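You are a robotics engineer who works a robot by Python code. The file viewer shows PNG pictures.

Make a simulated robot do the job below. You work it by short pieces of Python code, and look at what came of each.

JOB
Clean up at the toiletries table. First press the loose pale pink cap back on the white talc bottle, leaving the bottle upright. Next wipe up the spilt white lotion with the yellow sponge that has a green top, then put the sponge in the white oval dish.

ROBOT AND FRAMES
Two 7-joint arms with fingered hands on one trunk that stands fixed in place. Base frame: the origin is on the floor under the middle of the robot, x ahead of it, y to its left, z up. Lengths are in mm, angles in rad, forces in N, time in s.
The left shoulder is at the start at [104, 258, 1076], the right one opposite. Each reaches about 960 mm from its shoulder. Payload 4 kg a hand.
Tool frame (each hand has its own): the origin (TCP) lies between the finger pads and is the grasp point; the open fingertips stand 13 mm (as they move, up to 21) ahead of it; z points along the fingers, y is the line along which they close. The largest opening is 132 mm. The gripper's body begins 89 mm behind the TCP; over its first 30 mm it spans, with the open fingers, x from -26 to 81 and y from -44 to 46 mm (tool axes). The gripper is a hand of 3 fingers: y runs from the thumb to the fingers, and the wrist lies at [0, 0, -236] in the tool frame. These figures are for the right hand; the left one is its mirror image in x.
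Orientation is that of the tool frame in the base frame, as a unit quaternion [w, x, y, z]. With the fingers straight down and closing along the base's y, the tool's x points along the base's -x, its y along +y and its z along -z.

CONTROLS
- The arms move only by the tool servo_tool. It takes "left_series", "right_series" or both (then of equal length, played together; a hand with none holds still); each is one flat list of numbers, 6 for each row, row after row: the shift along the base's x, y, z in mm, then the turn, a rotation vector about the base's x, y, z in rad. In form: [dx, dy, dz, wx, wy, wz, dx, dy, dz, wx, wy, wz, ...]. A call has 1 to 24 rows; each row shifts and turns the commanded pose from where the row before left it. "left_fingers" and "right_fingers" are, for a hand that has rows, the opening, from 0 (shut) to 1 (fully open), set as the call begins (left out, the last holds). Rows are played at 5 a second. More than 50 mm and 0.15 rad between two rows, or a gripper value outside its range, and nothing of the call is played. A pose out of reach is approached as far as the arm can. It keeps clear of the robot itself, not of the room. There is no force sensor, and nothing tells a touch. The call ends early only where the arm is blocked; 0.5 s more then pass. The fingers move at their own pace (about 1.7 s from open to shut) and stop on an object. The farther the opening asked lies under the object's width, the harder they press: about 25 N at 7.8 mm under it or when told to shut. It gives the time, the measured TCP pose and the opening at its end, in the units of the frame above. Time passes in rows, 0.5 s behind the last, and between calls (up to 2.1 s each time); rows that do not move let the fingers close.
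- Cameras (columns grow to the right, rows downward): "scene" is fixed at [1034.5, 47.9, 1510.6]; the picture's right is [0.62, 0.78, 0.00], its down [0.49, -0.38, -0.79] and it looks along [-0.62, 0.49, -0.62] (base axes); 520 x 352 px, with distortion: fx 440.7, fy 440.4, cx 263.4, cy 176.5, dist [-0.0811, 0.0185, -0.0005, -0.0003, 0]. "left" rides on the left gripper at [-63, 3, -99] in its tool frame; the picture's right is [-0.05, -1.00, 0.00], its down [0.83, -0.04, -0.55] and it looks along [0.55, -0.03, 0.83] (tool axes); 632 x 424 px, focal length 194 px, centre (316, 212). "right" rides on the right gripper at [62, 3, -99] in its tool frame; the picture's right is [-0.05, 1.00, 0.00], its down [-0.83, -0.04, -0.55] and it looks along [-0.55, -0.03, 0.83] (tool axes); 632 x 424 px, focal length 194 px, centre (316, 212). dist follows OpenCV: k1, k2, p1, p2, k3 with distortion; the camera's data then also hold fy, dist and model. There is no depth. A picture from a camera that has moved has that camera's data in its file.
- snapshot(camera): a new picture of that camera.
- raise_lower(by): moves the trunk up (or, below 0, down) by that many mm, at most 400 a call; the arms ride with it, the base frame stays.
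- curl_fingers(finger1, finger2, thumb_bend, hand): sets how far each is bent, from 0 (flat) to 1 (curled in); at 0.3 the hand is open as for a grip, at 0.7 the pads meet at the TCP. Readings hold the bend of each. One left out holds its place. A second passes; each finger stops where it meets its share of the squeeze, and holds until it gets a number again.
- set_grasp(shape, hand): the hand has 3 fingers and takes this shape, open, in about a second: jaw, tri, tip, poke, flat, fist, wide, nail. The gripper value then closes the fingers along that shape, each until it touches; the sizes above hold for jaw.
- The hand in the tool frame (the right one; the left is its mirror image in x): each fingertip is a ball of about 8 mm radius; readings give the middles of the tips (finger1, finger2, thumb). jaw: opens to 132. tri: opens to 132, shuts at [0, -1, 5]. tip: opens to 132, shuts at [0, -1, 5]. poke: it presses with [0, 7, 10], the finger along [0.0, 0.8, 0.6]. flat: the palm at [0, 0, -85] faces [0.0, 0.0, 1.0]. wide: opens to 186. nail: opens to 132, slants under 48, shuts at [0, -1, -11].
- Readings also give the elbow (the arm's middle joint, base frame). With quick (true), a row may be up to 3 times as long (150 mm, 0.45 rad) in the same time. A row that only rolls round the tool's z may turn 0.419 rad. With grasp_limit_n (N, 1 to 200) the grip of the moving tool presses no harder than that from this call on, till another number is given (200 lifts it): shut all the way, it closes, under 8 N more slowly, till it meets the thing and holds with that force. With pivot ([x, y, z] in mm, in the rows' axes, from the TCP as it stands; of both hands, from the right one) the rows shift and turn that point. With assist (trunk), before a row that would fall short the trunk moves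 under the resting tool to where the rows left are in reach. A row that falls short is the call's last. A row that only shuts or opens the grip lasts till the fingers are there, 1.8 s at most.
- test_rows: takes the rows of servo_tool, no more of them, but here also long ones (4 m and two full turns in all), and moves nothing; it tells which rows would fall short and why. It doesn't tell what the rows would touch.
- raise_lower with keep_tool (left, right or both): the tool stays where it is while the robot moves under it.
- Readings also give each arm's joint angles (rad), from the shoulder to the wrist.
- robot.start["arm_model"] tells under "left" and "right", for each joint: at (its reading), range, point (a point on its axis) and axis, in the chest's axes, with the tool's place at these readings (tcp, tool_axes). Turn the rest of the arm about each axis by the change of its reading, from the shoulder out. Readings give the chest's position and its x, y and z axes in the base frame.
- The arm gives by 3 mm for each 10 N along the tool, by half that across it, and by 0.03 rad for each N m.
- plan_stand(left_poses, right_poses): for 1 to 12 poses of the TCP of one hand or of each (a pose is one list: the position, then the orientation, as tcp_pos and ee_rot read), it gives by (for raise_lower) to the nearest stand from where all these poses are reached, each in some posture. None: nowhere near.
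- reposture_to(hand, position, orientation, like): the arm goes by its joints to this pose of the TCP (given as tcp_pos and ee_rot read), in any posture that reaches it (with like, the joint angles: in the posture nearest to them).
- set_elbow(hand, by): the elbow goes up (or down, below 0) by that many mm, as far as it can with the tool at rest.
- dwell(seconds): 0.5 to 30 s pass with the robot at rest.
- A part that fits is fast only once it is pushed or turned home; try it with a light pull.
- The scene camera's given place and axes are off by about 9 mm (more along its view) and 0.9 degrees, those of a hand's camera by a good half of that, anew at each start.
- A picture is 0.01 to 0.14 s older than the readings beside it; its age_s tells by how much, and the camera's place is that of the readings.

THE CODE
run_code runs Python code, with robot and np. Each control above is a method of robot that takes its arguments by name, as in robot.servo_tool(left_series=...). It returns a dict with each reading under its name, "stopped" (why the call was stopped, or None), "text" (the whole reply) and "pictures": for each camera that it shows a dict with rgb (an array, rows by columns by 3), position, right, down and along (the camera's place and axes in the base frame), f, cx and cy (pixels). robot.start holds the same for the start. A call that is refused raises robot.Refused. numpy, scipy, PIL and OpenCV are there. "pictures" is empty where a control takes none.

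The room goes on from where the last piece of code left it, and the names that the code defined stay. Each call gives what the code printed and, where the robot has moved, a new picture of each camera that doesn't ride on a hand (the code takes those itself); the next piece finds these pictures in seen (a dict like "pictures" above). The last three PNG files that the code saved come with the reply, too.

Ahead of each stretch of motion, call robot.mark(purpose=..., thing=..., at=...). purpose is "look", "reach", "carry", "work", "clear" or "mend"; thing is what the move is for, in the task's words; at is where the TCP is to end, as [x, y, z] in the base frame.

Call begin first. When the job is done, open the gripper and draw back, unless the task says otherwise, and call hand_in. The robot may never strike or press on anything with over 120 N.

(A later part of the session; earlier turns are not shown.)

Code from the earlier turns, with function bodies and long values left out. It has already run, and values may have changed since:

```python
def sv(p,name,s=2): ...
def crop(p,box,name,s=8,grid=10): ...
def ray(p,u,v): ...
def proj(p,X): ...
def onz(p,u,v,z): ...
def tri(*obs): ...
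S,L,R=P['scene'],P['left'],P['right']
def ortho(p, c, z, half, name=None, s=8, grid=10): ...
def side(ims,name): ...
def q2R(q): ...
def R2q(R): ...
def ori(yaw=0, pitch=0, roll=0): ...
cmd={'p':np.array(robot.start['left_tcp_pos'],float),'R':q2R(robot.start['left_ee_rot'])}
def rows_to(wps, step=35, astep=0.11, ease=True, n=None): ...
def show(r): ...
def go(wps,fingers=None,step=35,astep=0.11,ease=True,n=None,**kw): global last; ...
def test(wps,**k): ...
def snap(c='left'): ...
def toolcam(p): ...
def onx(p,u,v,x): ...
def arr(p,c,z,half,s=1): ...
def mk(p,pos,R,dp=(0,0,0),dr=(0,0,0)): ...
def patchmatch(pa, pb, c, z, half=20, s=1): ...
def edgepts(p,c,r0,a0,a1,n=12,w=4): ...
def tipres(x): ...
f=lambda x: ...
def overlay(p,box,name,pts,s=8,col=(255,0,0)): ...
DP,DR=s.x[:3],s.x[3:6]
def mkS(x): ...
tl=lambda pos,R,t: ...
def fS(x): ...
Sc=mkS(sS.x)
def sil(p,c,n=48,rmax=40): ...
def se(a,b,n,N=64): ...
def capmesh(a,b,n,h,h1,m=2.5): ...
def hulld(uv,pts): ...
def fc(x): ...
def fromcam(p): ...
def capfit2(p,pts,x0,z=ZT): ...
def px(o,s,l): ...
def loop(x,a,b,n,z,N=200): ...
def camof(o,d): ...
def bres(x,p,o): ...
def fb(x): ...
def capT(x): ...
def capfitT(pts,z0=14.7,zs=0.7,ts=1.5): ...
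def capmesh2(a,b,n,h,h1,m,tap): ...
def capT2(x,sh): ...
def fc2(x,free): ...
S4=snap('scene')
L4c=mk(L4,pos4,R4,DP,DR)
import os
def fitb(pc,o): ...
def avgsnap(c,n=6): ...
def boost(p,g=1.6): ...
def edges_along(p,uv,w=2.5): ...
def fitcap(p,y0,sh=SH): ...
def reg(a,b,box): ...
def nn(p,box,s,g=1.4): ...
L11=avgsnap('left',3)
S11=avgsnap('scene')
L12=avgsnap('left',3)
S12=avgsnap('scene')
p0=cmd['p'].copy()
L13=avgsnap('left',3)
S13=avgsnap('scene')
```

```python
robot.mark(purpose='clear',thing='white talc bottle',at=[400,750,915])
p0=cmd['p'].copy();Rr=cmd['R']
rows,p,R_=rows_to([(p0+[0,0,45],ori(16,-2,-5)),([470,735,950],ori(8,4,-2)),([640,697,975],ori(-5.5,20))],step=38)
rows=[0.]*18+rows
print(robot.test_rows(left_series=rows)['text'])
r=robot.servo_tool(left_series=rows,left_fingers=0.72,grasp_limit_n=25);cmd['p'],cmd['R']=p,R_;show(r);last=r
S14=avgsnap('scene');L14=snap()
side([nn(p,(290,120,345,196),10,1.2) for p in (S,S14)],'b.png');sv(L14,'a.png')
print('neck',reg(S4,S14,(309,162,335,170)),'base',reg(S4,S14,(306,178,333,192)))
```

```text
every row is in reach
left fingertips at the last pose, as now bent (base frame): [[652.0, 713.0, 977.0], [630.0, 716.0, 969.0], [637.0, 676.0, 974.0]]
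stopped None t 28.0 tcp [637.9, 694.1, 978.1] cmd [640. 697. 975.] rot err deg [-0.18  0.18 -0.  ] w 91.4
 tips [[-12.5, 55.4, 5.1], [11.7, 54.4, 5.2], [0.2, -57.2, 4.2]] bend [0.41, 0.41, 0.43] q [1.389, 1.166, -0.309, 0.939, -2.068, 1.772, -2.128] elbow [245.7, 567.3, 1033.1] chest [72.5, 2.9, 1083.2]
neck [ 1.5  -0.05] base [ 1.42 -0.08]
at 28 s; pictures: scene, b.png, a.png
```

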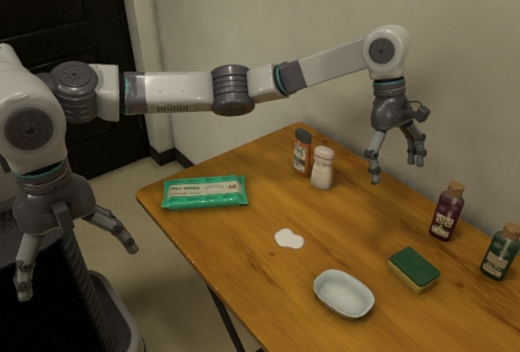

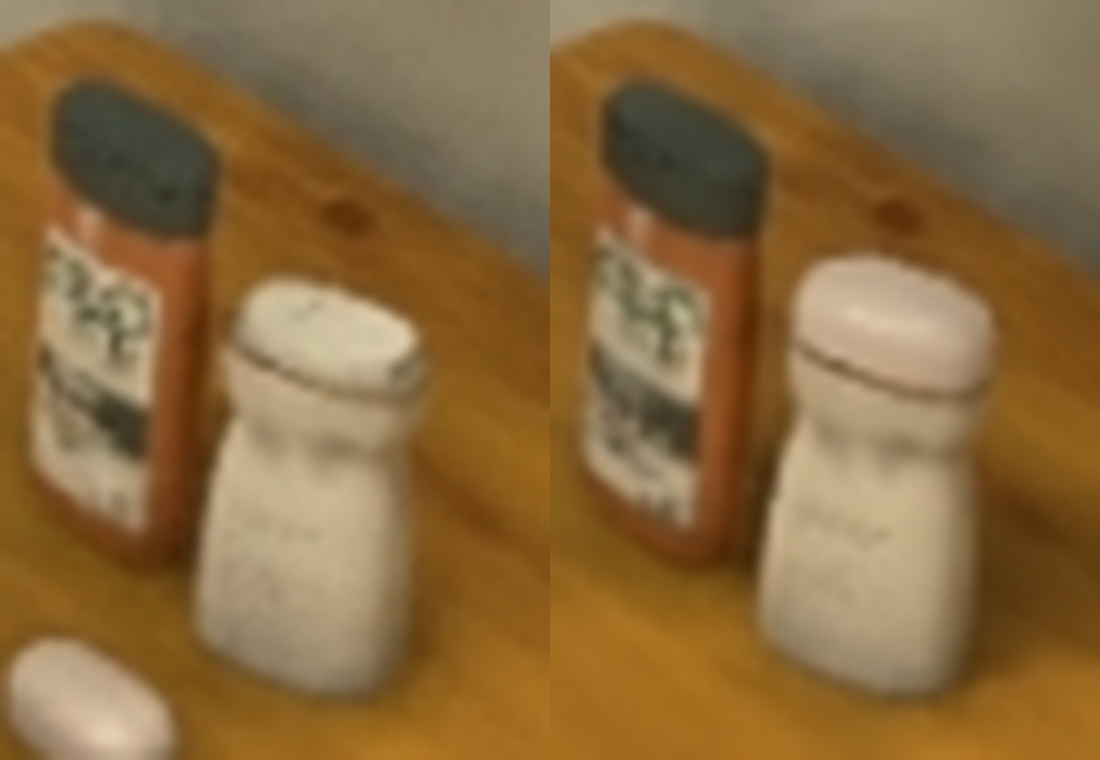

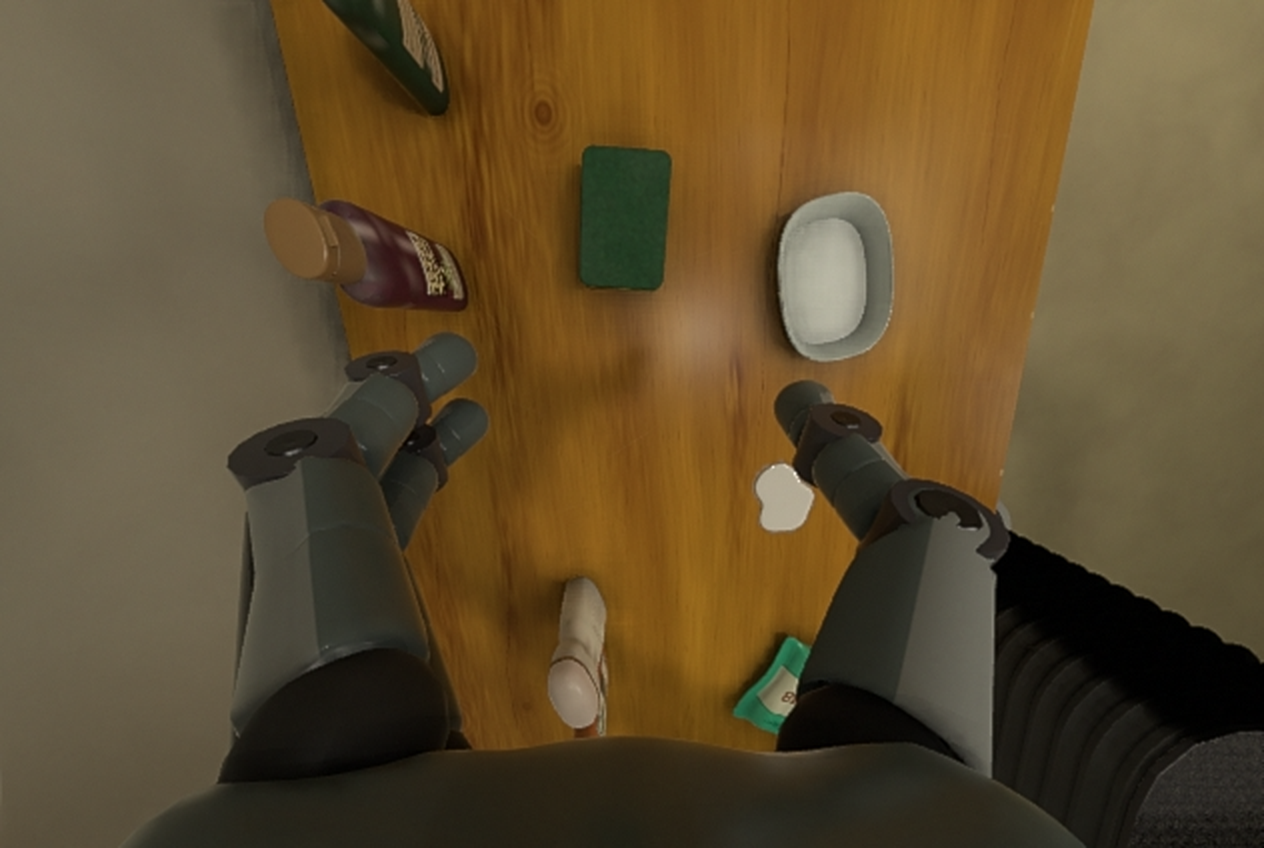

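```python
def cal(p):
    a,R_=fromcam(p);return mk(p,(a+p['tcp'])/2,R_,DP,DR)
L14c=cal(L14)
robot.mark(purpose='reach',thing='yellow sponge',at=[741,693,771])
r=robot.raise_lower(by=-110);last=r;print(r['text'])
L15=snap();L15c=cal(L15);print(fromcam(L15)[0])
side([ortho(L14c,(742,695),777,70,s=4),ortho(L15c,(742,695),777,70,s=4)],'a.png')
side([ortho(L14c,(690,530),772,80,s=4),ortho(L15c,(690,530),772,80,s=4)],'b.png')
```

```text
clock: 30.0
left_tcp_pos: [635.5, 696.5, 871.7]
left_ee_rot: [0.177, 0.046, 0.983, -0.006]
left_gripper_width: 91.4
left_shape: jaw
left_bend: [0.41, 0.41, 0.43]
left_fingertips: [[-12.5, 55.4, 5.1], [11.7, 54.4, 5.2], [0.2, -57.2, 4.2]]
left_joint angles: [1.52, 1.417, -0.41, 1.121, -1.768, 1.752, -2.047]
left_elbow: [235.1, 593.1, 921.7]
right_tcp_pos: [554.5, 99.7, 931.8]
right_ee_rot: [0.002, -0.001, 1.0, 0.001]
right_gripper_width: 131.9
right_shape: jaw
right_bend: [0.3, 0.3, 0.3]
right_fingertips: [[11.9, 74.3, 5.0], [-12.0, 73.8, 4.8], [0.2, -75.3, 4.4]]
right_joint angles: [2.251, 0.049, -1.105, 1.669, 1.805, -2.014, 0.14]
right_elbow: [497.4, -249.0, 1003.2]
trunk travel left (down, up): [-15.0, 447.0]
chest position: [136.6, 2.3, 948.0]
chest axes: [[0.8732, -0.0011, -0.4874], [-0.0001, 1.0, -0.0025], [0.4875, 0.0022, 0.8731]]
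[635.66829968 697.18715224 871.50806612]
at 30 s; pictures: scene, a.png, b.png
```

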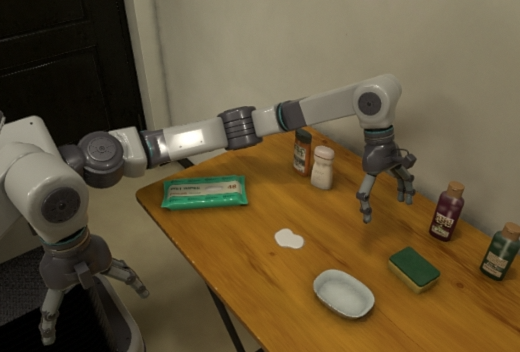

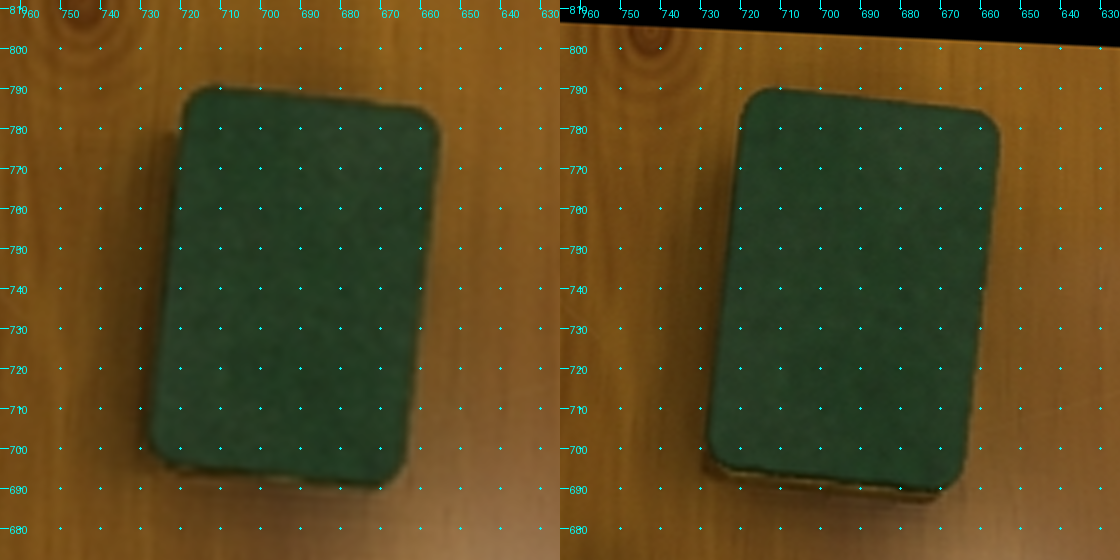

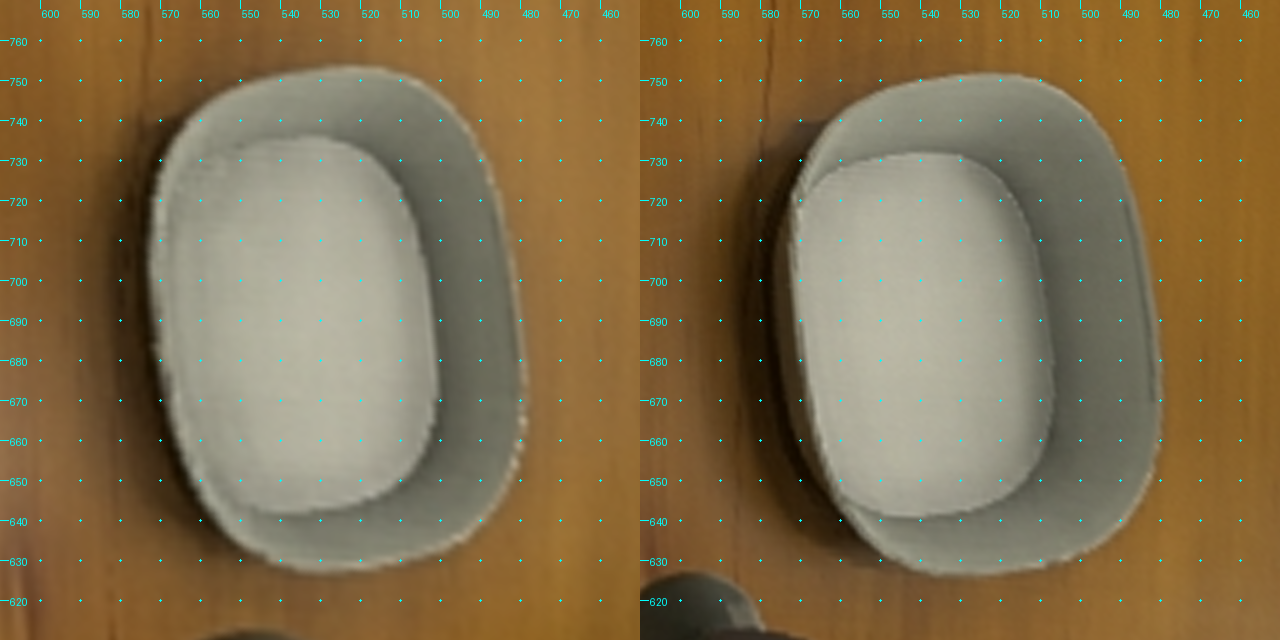

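```python
cmd['p']=np.array([635.6,696.8,871.6]);cmd['R']=ori(-5.5,20)
print(np.degrees((q2R(last['left_ee_rot'])*cmd['R'].inv()).as_rotvec()))
for p_ in (8,12,15,18):
    print(p_);test([([728,693.5,812],ori(-5.5,p_)),([739,692.5,771],ori(-5.5,p_)),([732,688,800],ori(-5.5,p_)),([495,625,775],ori(0,p_)),([495,480,770],ori(0,p_))],step=45)
```

```text
[ 0.21810999 -0.42523037  0.18691663]
8
every row is in reach
left fingertips at the last pose, as now bent (base frame): [[510.0, 534.0, 762.0], [486.0, 534.0, 759.0], [498.0, 422.0, 761.0]]
12
every row is in reach
left fingertips at the last pose, as now bent (base frame): [[510.0, 534.0, 763.0], [486.0, 534.0, 758.0], [498.0, 422.0, 762.0]]
15
every row is in reach
left fingertips at the last pose, as now bent (base frame): [[510.0, 534.0, 764.0], [487.0, 534.0, 758.0], [498.0, 422.0, 762.0]]
18
every row is in reach
left fingertips at the last pose, as now bent (base frame): [[510.0, 534.0, 765.0], [487.0, 534.0, 757.0], [498.0, 422.0, 762.0]]
at 30 s; pictures: scene
```

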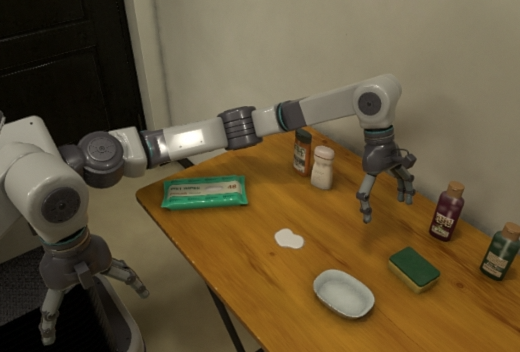

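```python
robot.mark(purpose='reach',thing='yellow sponge',at=[739,693,771])
r=go([([715,694.5,825],ori(-5.5,14)),([735,693,795],ori(-5.5,12)),([739.5,692.6,770.5],ori(-5.5,12))],step=24)
e=np.array(r['left_tcp_pos'])-cmd['p'];print(e)
if r['stopped'] is None and np.abs(e).max()<5:
    r=robot.servo_tool(left_series=[0]*6,left_fingers=0.0,grasp_limit_n=22);show(r);last=r
L16=snap();S16=snap('scene');sv(L16,'a.png');crop(S16,(350,190,470,310),'b.png',7);print(fromcam(L16)[0])
```

```text
stopped None t 32.0 tcp [740.8, 691.4, 766.2] cmd [739.5 692.6 770.5] rot err deg [ 0.24 -0.2  -0.12] w 91.4
 tips [[-12.5, 55.4, 5.1], [11.6, 55.5, 5.1], [0.2, -57.2, 4.2]] bend [0.41, 0.41, 0.43] q [1.801, 1.023, -0.574, 0.658, -2.159, 1.703, -2.197] elbow [360.4, 536.9, 903.0] chest [139.3, 2.5, 946.6]
[ 1.3 -1.2 -4.3]
stopped None t 34.1 tcp [741.6, 692.0, 766.4] cmd [739.5 692.6 770.5] rot err deg [ 0.37  0.02 -0.23] w 60.5
 tips [[-11.7, 33.5, 5.7], [11.7, 44.7, 5.2], [0.1, -39.2, 3.9]] bend [0.55, 0.48, 0.52] q [1.803, 1.023, -0.578, 0.656, -2.164, 1.702, -2.201] elbow [360.4, 536.9, 903.0] chest [139.4, 2.5, 946.4]
[742.46844425 694.63225346 765.70057209]
at 34 s; pictures: scene, a.png, b.png
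```

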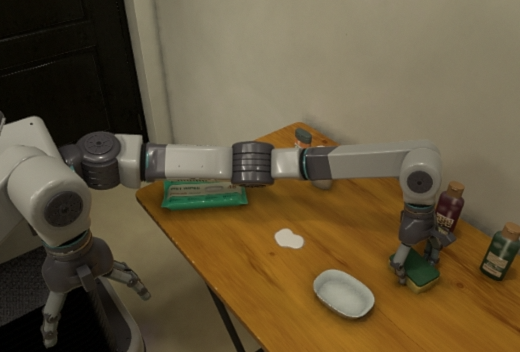

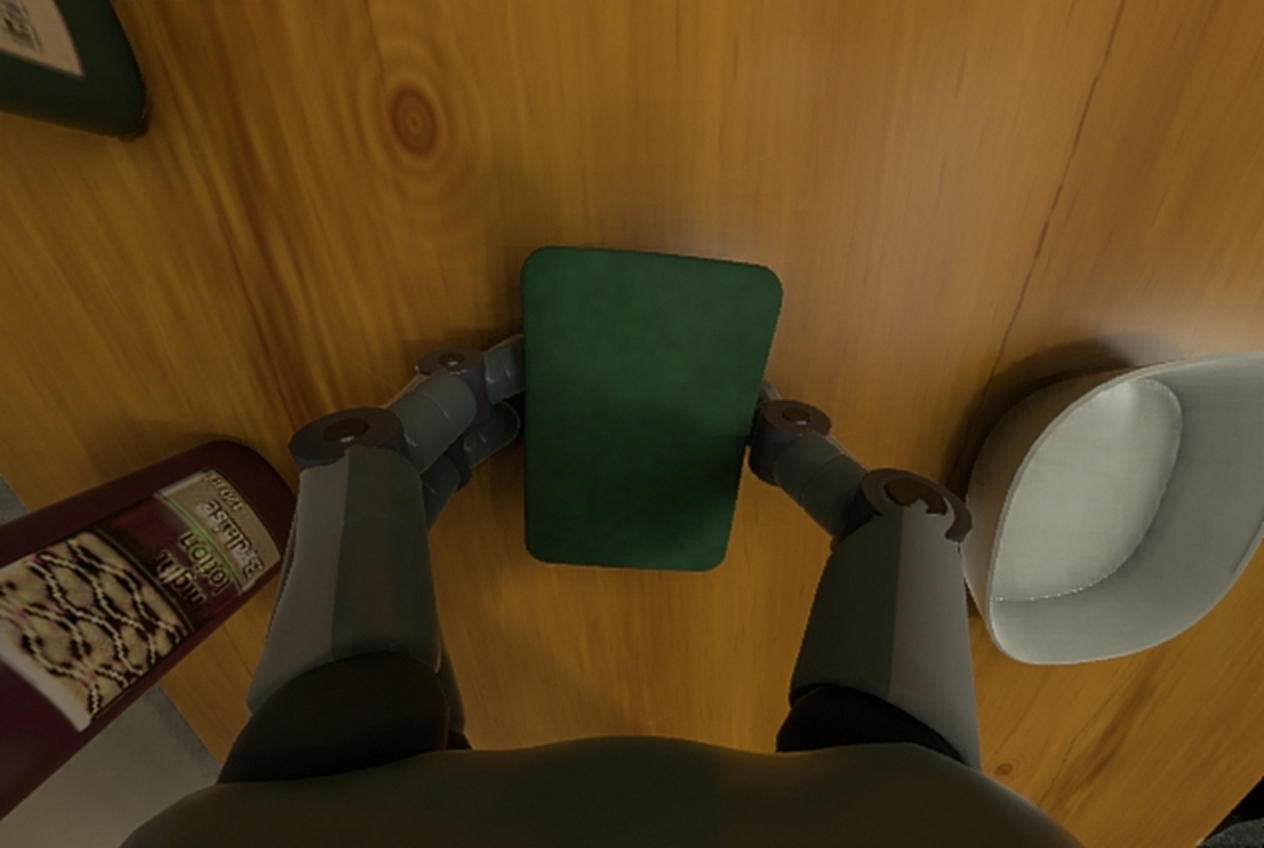

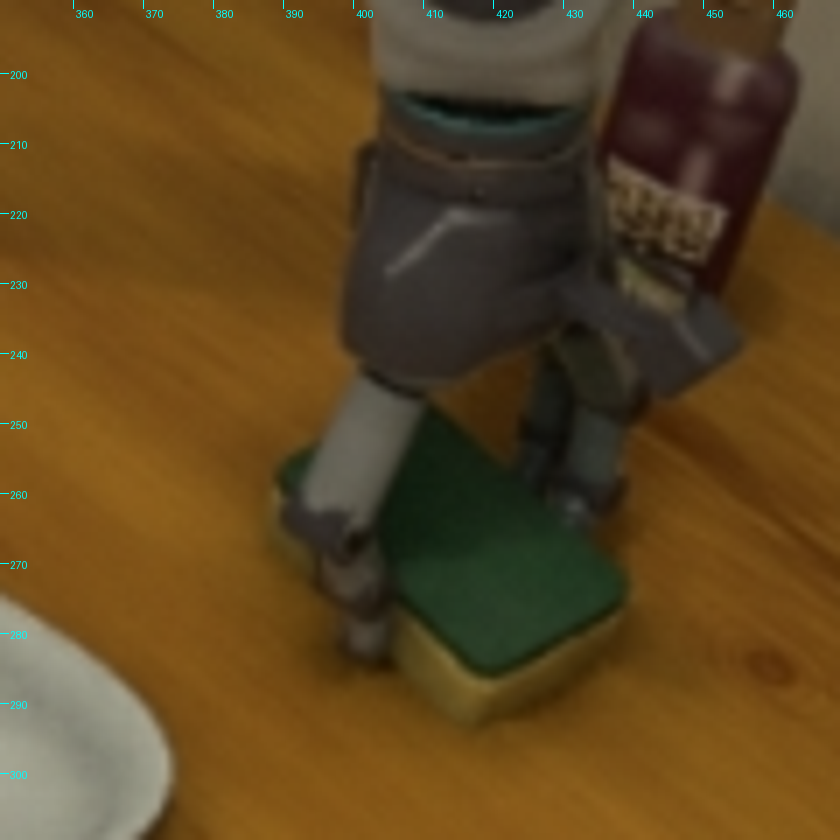

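```python
robot.mark(purpose='mend',thing='yellow sponge',at=[740,692,772])
p0=cmd['p'].copy()
r=robot.servo_tool(left_series=[0.]*12+[-1,-0.3,3,0,0,0,-1,-0.3,3,0,0,0],left_fingers=0.58);cmd['p']=p0+[-2,-0.6,6];show(r)
r=robot.servo_tool(left_series=[0]*6,left_fingers=0.0,grasp_limit_n=22);show(r);last=r
L17=snap();S17=snap('scene');sv(L17,'a.png');crop(S17,(350,190,470,310),'b.png',7);print(fromcam(L17)[0])
ortho(cal(L17),(742,695),777,70,'c.png',s=4)
```

```text
stopped None t 35.8 tcp [738.2, 692.4, 772.1] cmd [737.5 692.  776.5] rot err deg [ 0.02 -0.19 -0.26] w 77.7
 tips [[-12.1, 47.4, 5.4], [11.8, 46.8, 4.6], [0.0, -48.1, 4.4]] bend [0.46, 0.46, 0.46] q [1.808, 1.03, -0.576, 0.667, -2.157, 1.716, -2.196] elbow [356.9, 541.9, 907.9] chest [139.6, 2.7, 946.4]
stopped None t 37.1 tcp [738.4, 692.3, 771.9] cmd [737.5 692.  776.5] rot err deg [ 0.02 -0.19 -0.26] w 54.3
 tips [[-12.2, 33.8, 5.6], [11.0, 35.0, 6.1], [-0.1, -37.3, 3.5]] bend [0.54, 0.53, 0.53] q [1.808, 1.028, -0.576, 0.667, -2.157, 1.716, -2.196] elbow [356.9, 541.9, 907.9] chest [139.7, 2.7, 946.4]
[739.45589996 692.57151745 771.62138466]
at 37 s; pictures: scene, a.png, b.png, c.png
```

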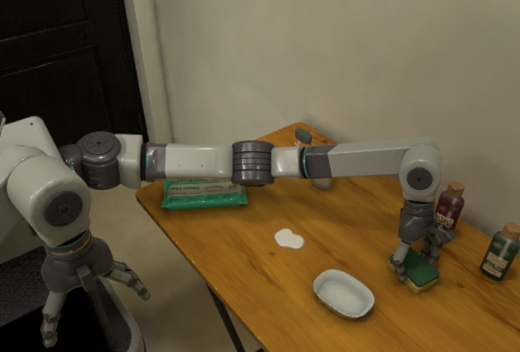

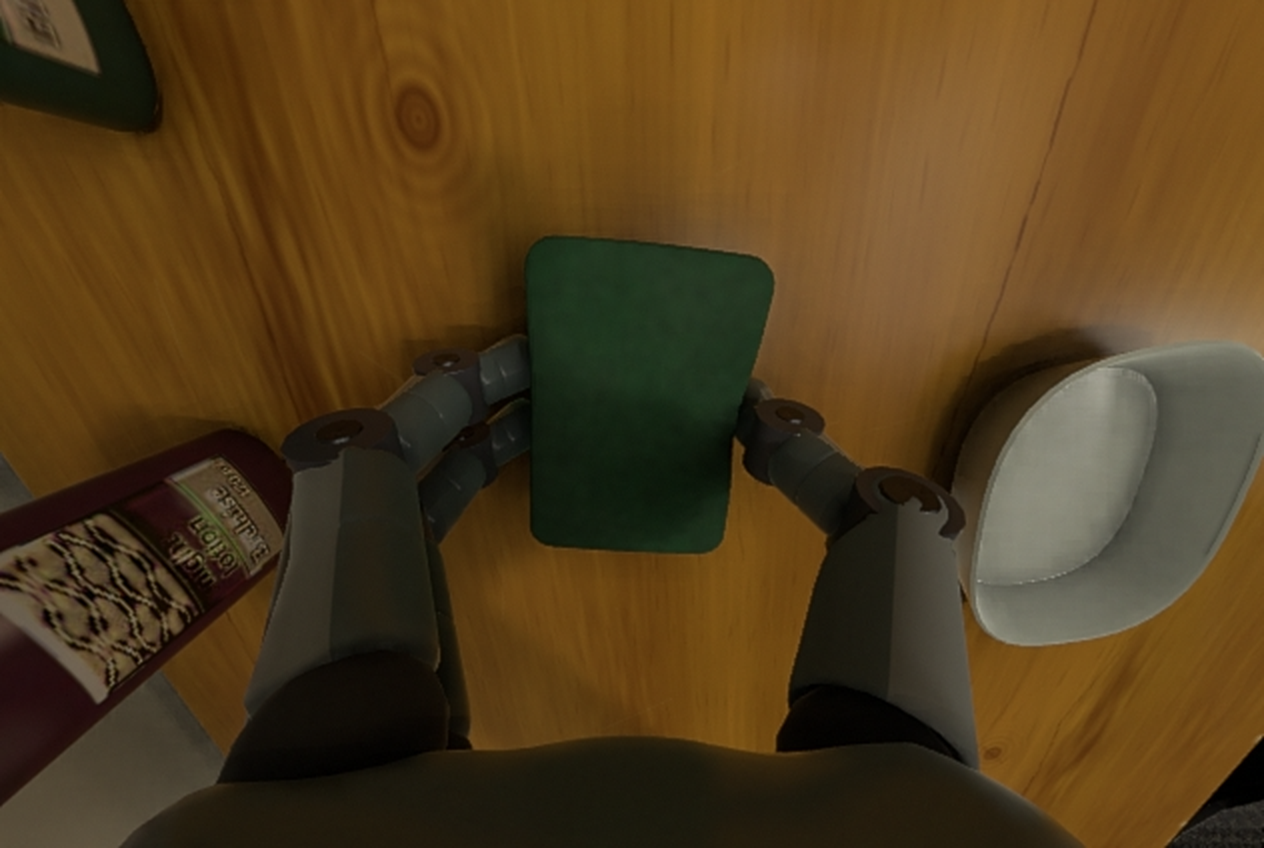

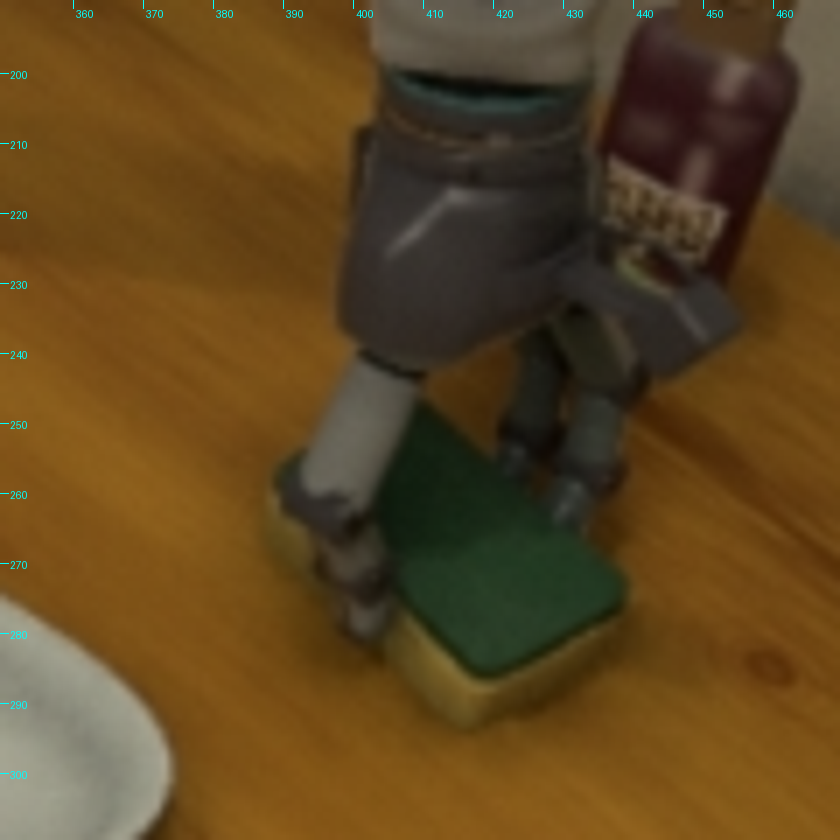

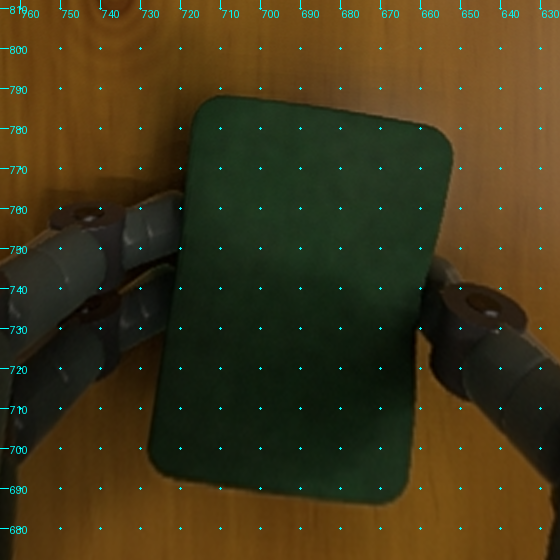

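```python
robot.mark(purpose='carry',thing='yellow sponge',at=[496,630,775])
r=go([([733,690,806],ori(-5.5,12)),([580,655,808],ori(-1,12))],step=32)
print(robot.test_rows(left_series=rows_to([([495,630,785],ori(1,12)),([495,470,772],ori(1,12))],step=45)[0])['text'])
L18=snap();sv(L18,'a.png')
```

```text
stopped None t 39.0 tcp [582.9, 654.3, 803.2] cmd [580. 655. 808.] rot err deg [0.33 0.18 0.11] w 48.0
 tips [[-12.6, 19.4, 6.0], [12.1, 18.4, 5.9], [-0.7, -49.9, 3.6]] bend [0.63, 0.63, 0.47] q [1.173, 1.744, -0.545, 1.417, -1.408, 1.513, -1.829] elbow [161.3, 593.7, 978.5] chest [139.0, 2.7, 946.4]
every row is in reach
left fingertips at the last pose, as now bent (base frame): [[510.0, 489.0, 764.0], [486.0, 487.0, 759.0], [499.0, 420.0, 764.0]]
at 39 s; pictures: scene, a.png
```

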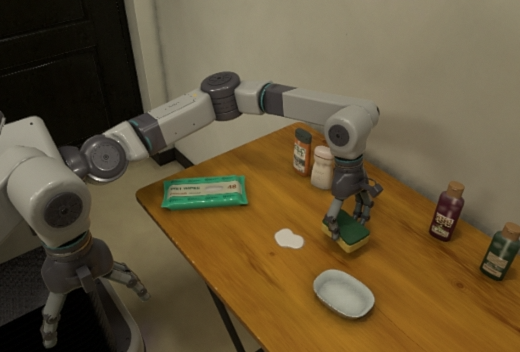

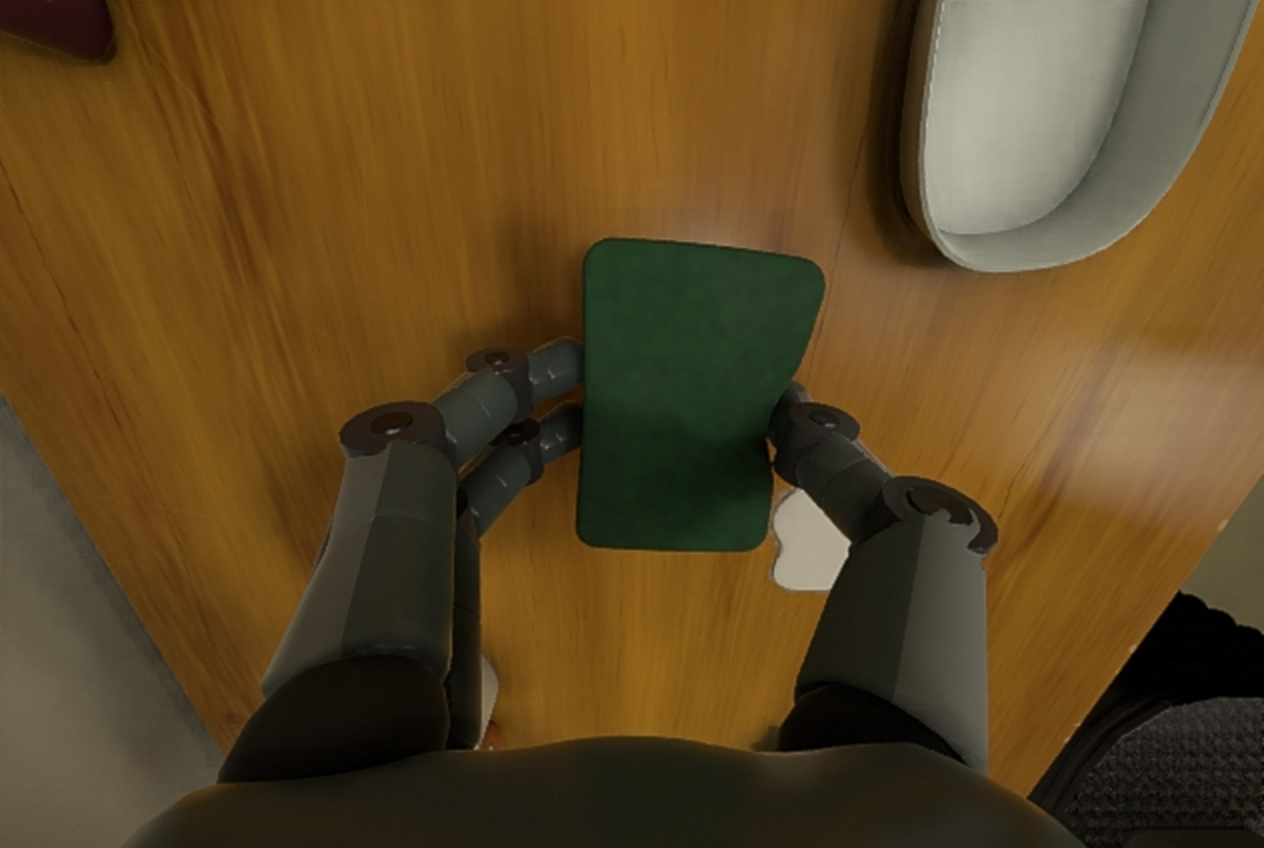

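```python
r=go([([510,642,800],ori(2,12)),([492.5,640,785],ori(2,12)),([492.5,640,773],ori(2,12))],step=22)
robot.mark(purpose='work',thing='spilt white lotion',at=[495,478,769])
rows,p,R_=rows_to([([492.5,478,773],ori(2,12))],step=14)
r=robot.servo_tool(left_series=[0.]*6+rows,left_fingers=0.39,grasp_limit_n=25);cmd['p'],cmd['R']=p,R_;show(r);last=r
L19=snap();S19=snap('scene');sv(L19,'a.png');crop(S19,(220,170,350,290),'b.png',7);print(fromcam(L19)[0])
```

```text
stopped None t 40.7 tcp [494.3, 637.7, 768.8] cmd [492.5 640.  773. ] rot err deg [-0.05 -0.17 -0.39] w 27.2
 tips [[-12.1, -1.4, 3.1], [12.1, -1.5, 3.2], [0.3, -42.0, 3.2]] bend [0.74, 0.74, 0.49] q [1.326, 2.089, -0.981, 1.724, -1.185, 1.227, -1.834] elbow [74.0, 568.4, 1039.6] chest [138.6, 1.4, 947.1]
stopped None t 44.7 tcp [493.9, 477.0, 769.4] cmd [492.5 478.  773. ] rot err deg [ 0.04  0.05 -0.15] w 44.6
 tips [[-11.9, 31.7, 5.9], [11.8, 31.5, 6.1], [0.3, -32.5, 4.3]] bend [0.56, 0.55, 0.57] q [1.276, 2.089, -0.798, 2.121, -1.283, 1.211, -1.374] elbow [79.2, 560.2, 1051.6] chest [138.0, 3.4, 947.5]
[493.93822847 478.10548252 766.82662123]
at 45 s; pictures: scene, a.png, b.png
```

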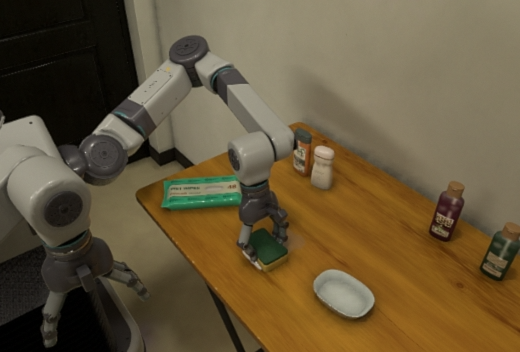

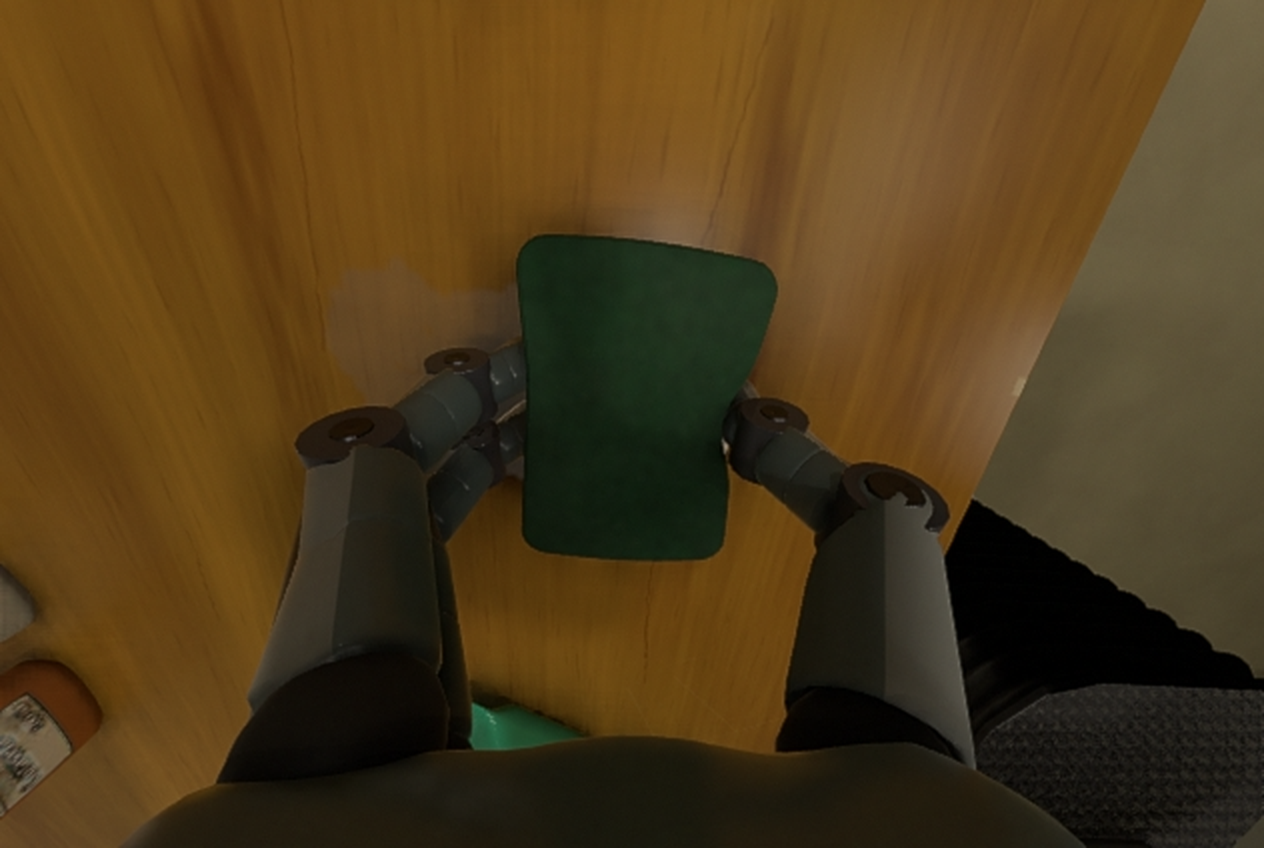

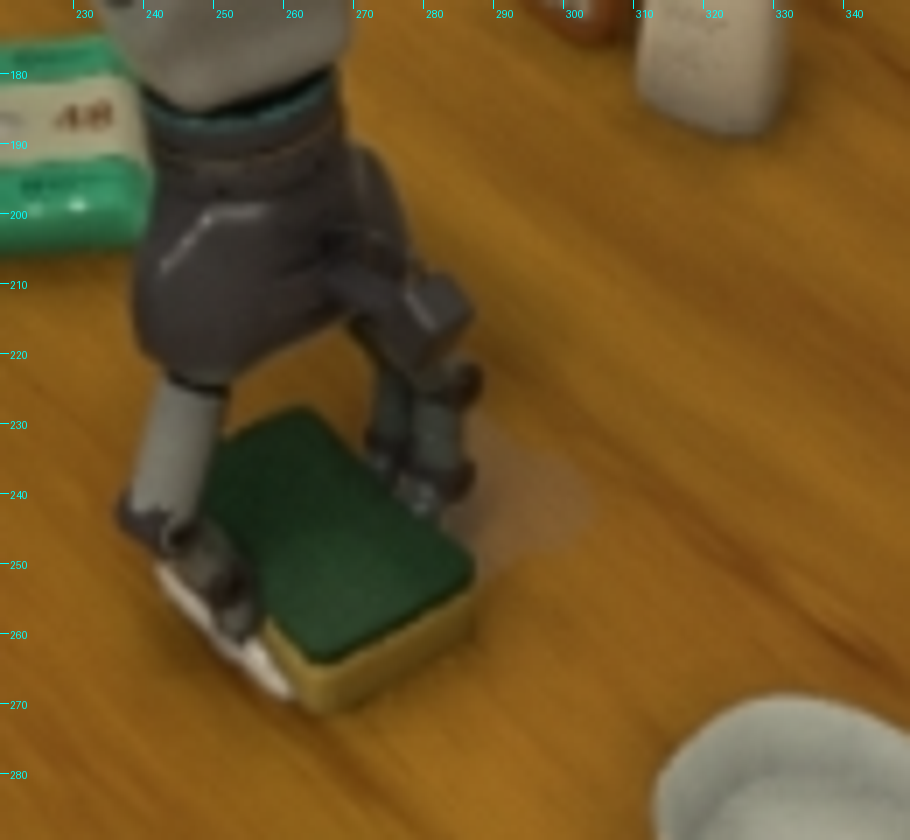

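```python
S19=avgsnap('scene')
def withS(p):
    q=dict(Sc);q['rgb']=p['rgb'];return q
side([ortho(withS(S19),(495,510),749.8,110,s=3.5,grid=20),ortho(cal(L19),(495,510),749.8,110,s=3.5,grid=20)],'a.png')
```

```text
at 45 s; pictures: a.png
```

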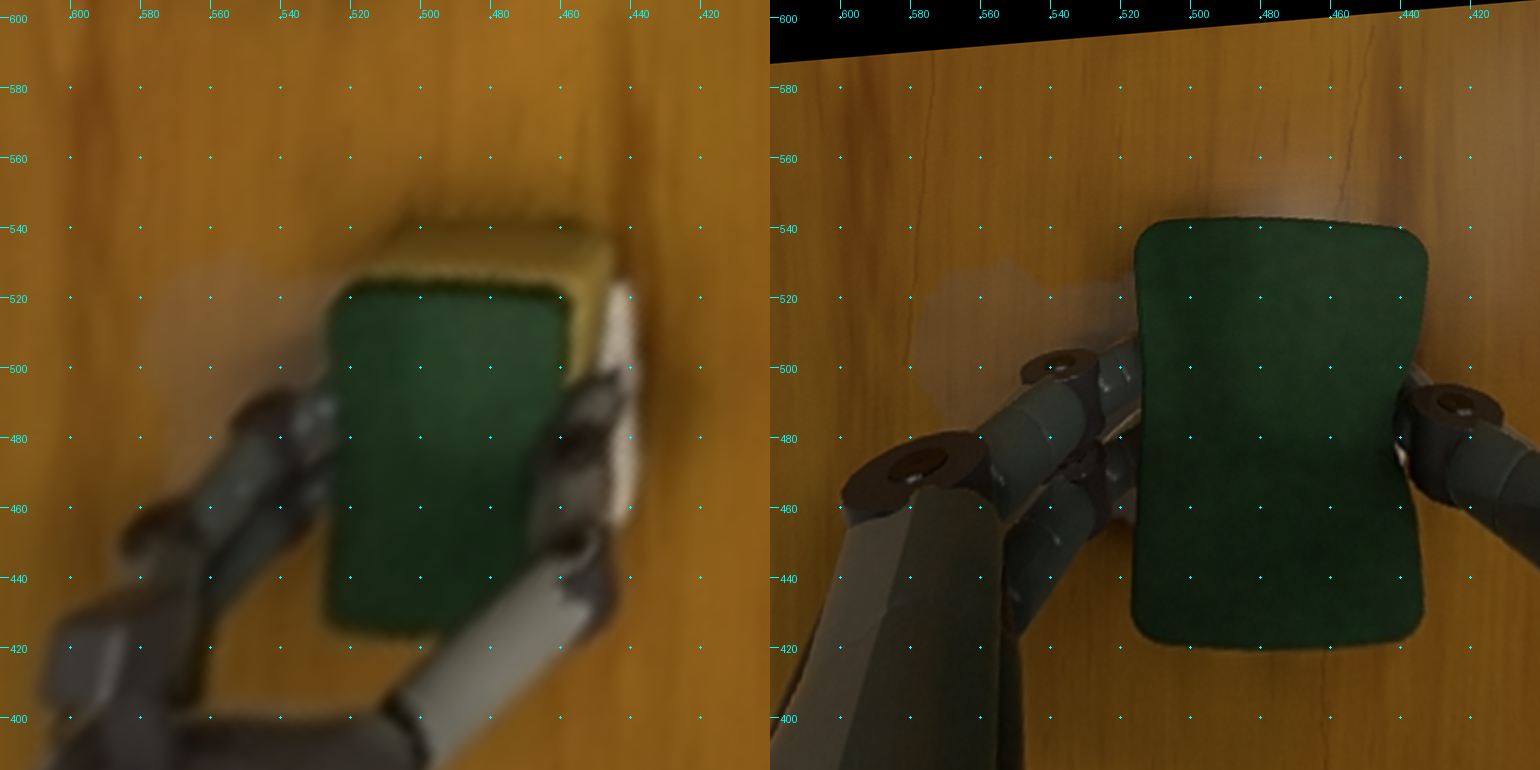

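```python
robot.mark(purpose='work',thing='spilt white lotion',at=[493,625,768])
Rw=ori(2,12)
r=go([([492,478,787],Rw),([491,436,787],Rw),([491,436,772.5],Rw)],step=13)
rows,p,R_=rows_to([([492,622,772.5],Rw)],step=11)
r=robot.servo_tool(left_series=[0.]*30+rows);cmd['p'],cmd['R']=p,R_;show(r);last=r
L20=snap();S20=avgsnap('scene');sv(L20,'a.png');print(fromcam(L20)[0])
side([ortho(withS(S20),(495,530),749.8,130,s=3,grid=20),ortho(cal(L20),(495,530),749.8,130,s=3,grid=20)],'b.png')
```

```text
stopped None t 46.9 tcp [492.5, 435.4, 768.8] cmd [491.  436.  772.5] rot err deg [ 0.04  0.05 -0.15] w 46.5
 tips [[-12.5, 30.5, 5.4], [11.8, 31.5, 6.1], [0.1, -32.6, 4.4]] bend [0.56, 0.55, 0.56] q [1.248, 2.046, -0.712, 2.197, -1.314, 1.239, -1.237] elbow [93.6, 568.2, 1044.9] chest [137.6, 1.8, 946.8]
stopped None t 52.0 tcp [494.0, 620.4, 768.0] cmd [492.  622.  772.5] rot err deg [-0.06 -0.06 -0.28] w 46.2
 tips [[-12.5, 30.5, 5.4], [11.8, 30.7, 5.4], [0.4, -34.3, 4.2]] bend [0.56, 0.56, 0.56] q [1.332, 2.094, -0.976, 1.777, -1.201, 1.22, -1.784] elbow [68.5, 565.1, 1043.9] chest [137.0, 2.2, 947.4]
[494.15838679 620.84796372 768.08462365]
at 53 s; pictures: scene, a.png, b.png
```

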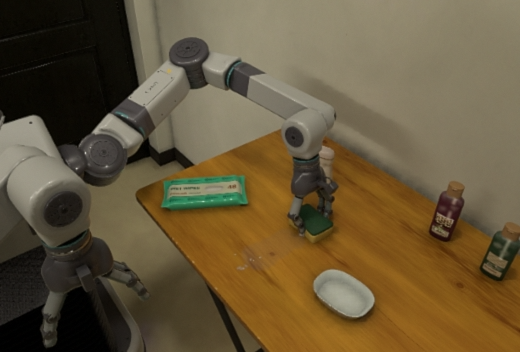

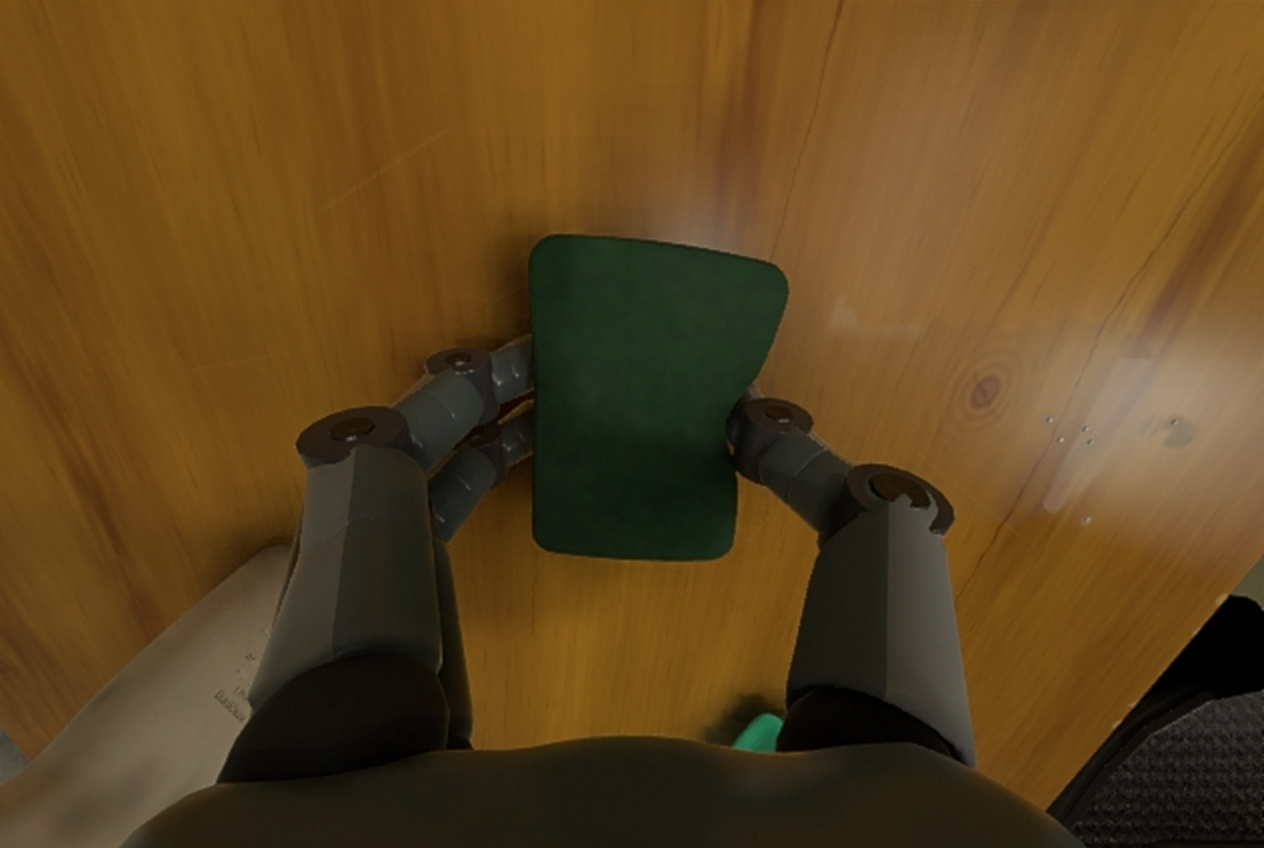

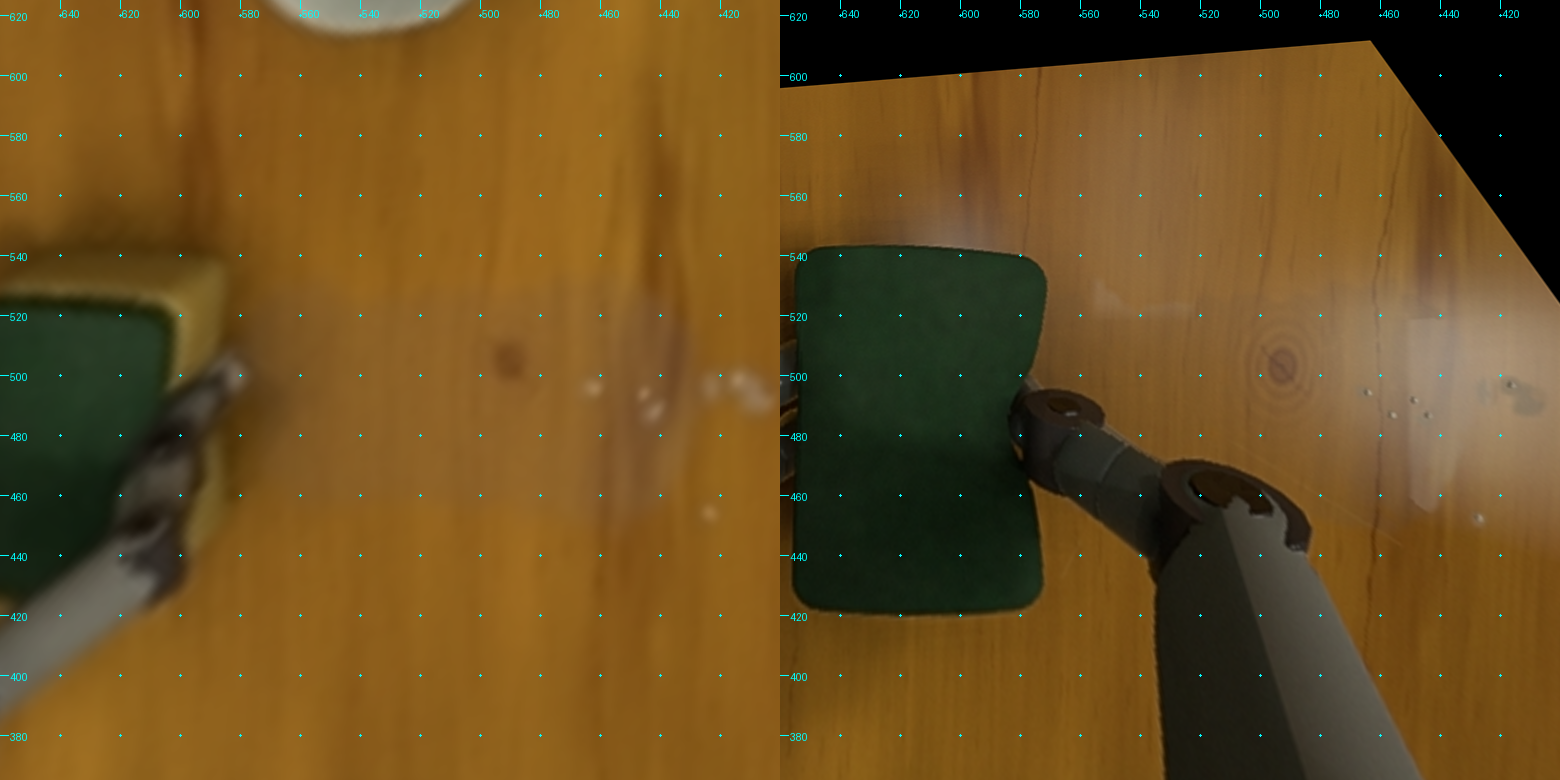

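```python
robot.mark(purpose='work',thing='spilt white lotion',at=[494,385,768])
r=go([([492,386,772.3],Rw)],step=12)
L21=snap();S21=avgsnap('scene');sv(L21,'a.png');print(fromcam(L21)[0])
side([ortho(withS(S21),(495,520),749.8,170,s=2.3,grid=20),ortho(cal(L21),(495,520),749.8,170,s=2.3,grid=20)],'b.png')
```

```text
stopped None t 57.6 tcp [492.7, 384.2, 768.2] cmd [492.  386.  772.3] rot err deg [ 0.14 -0.06 -0.03] w 46.1
 tips [[-12.5, 30.5, 5.4], [11.7, 32.1, 4.4], [0.0, -33.3, 4.2]] bend [0.56, 0.56, 0.56] q [1.162, 1.936, -0.55, 2.267, -1.372, 1.307, -1.045] elbow [121.9, 581.0, 1032.3] chest [137.5, 2.1, 946.9]
[493.87563459 385.81936613 768.18239009]
at 58 s; pictures: scene, a.png, b.png
```

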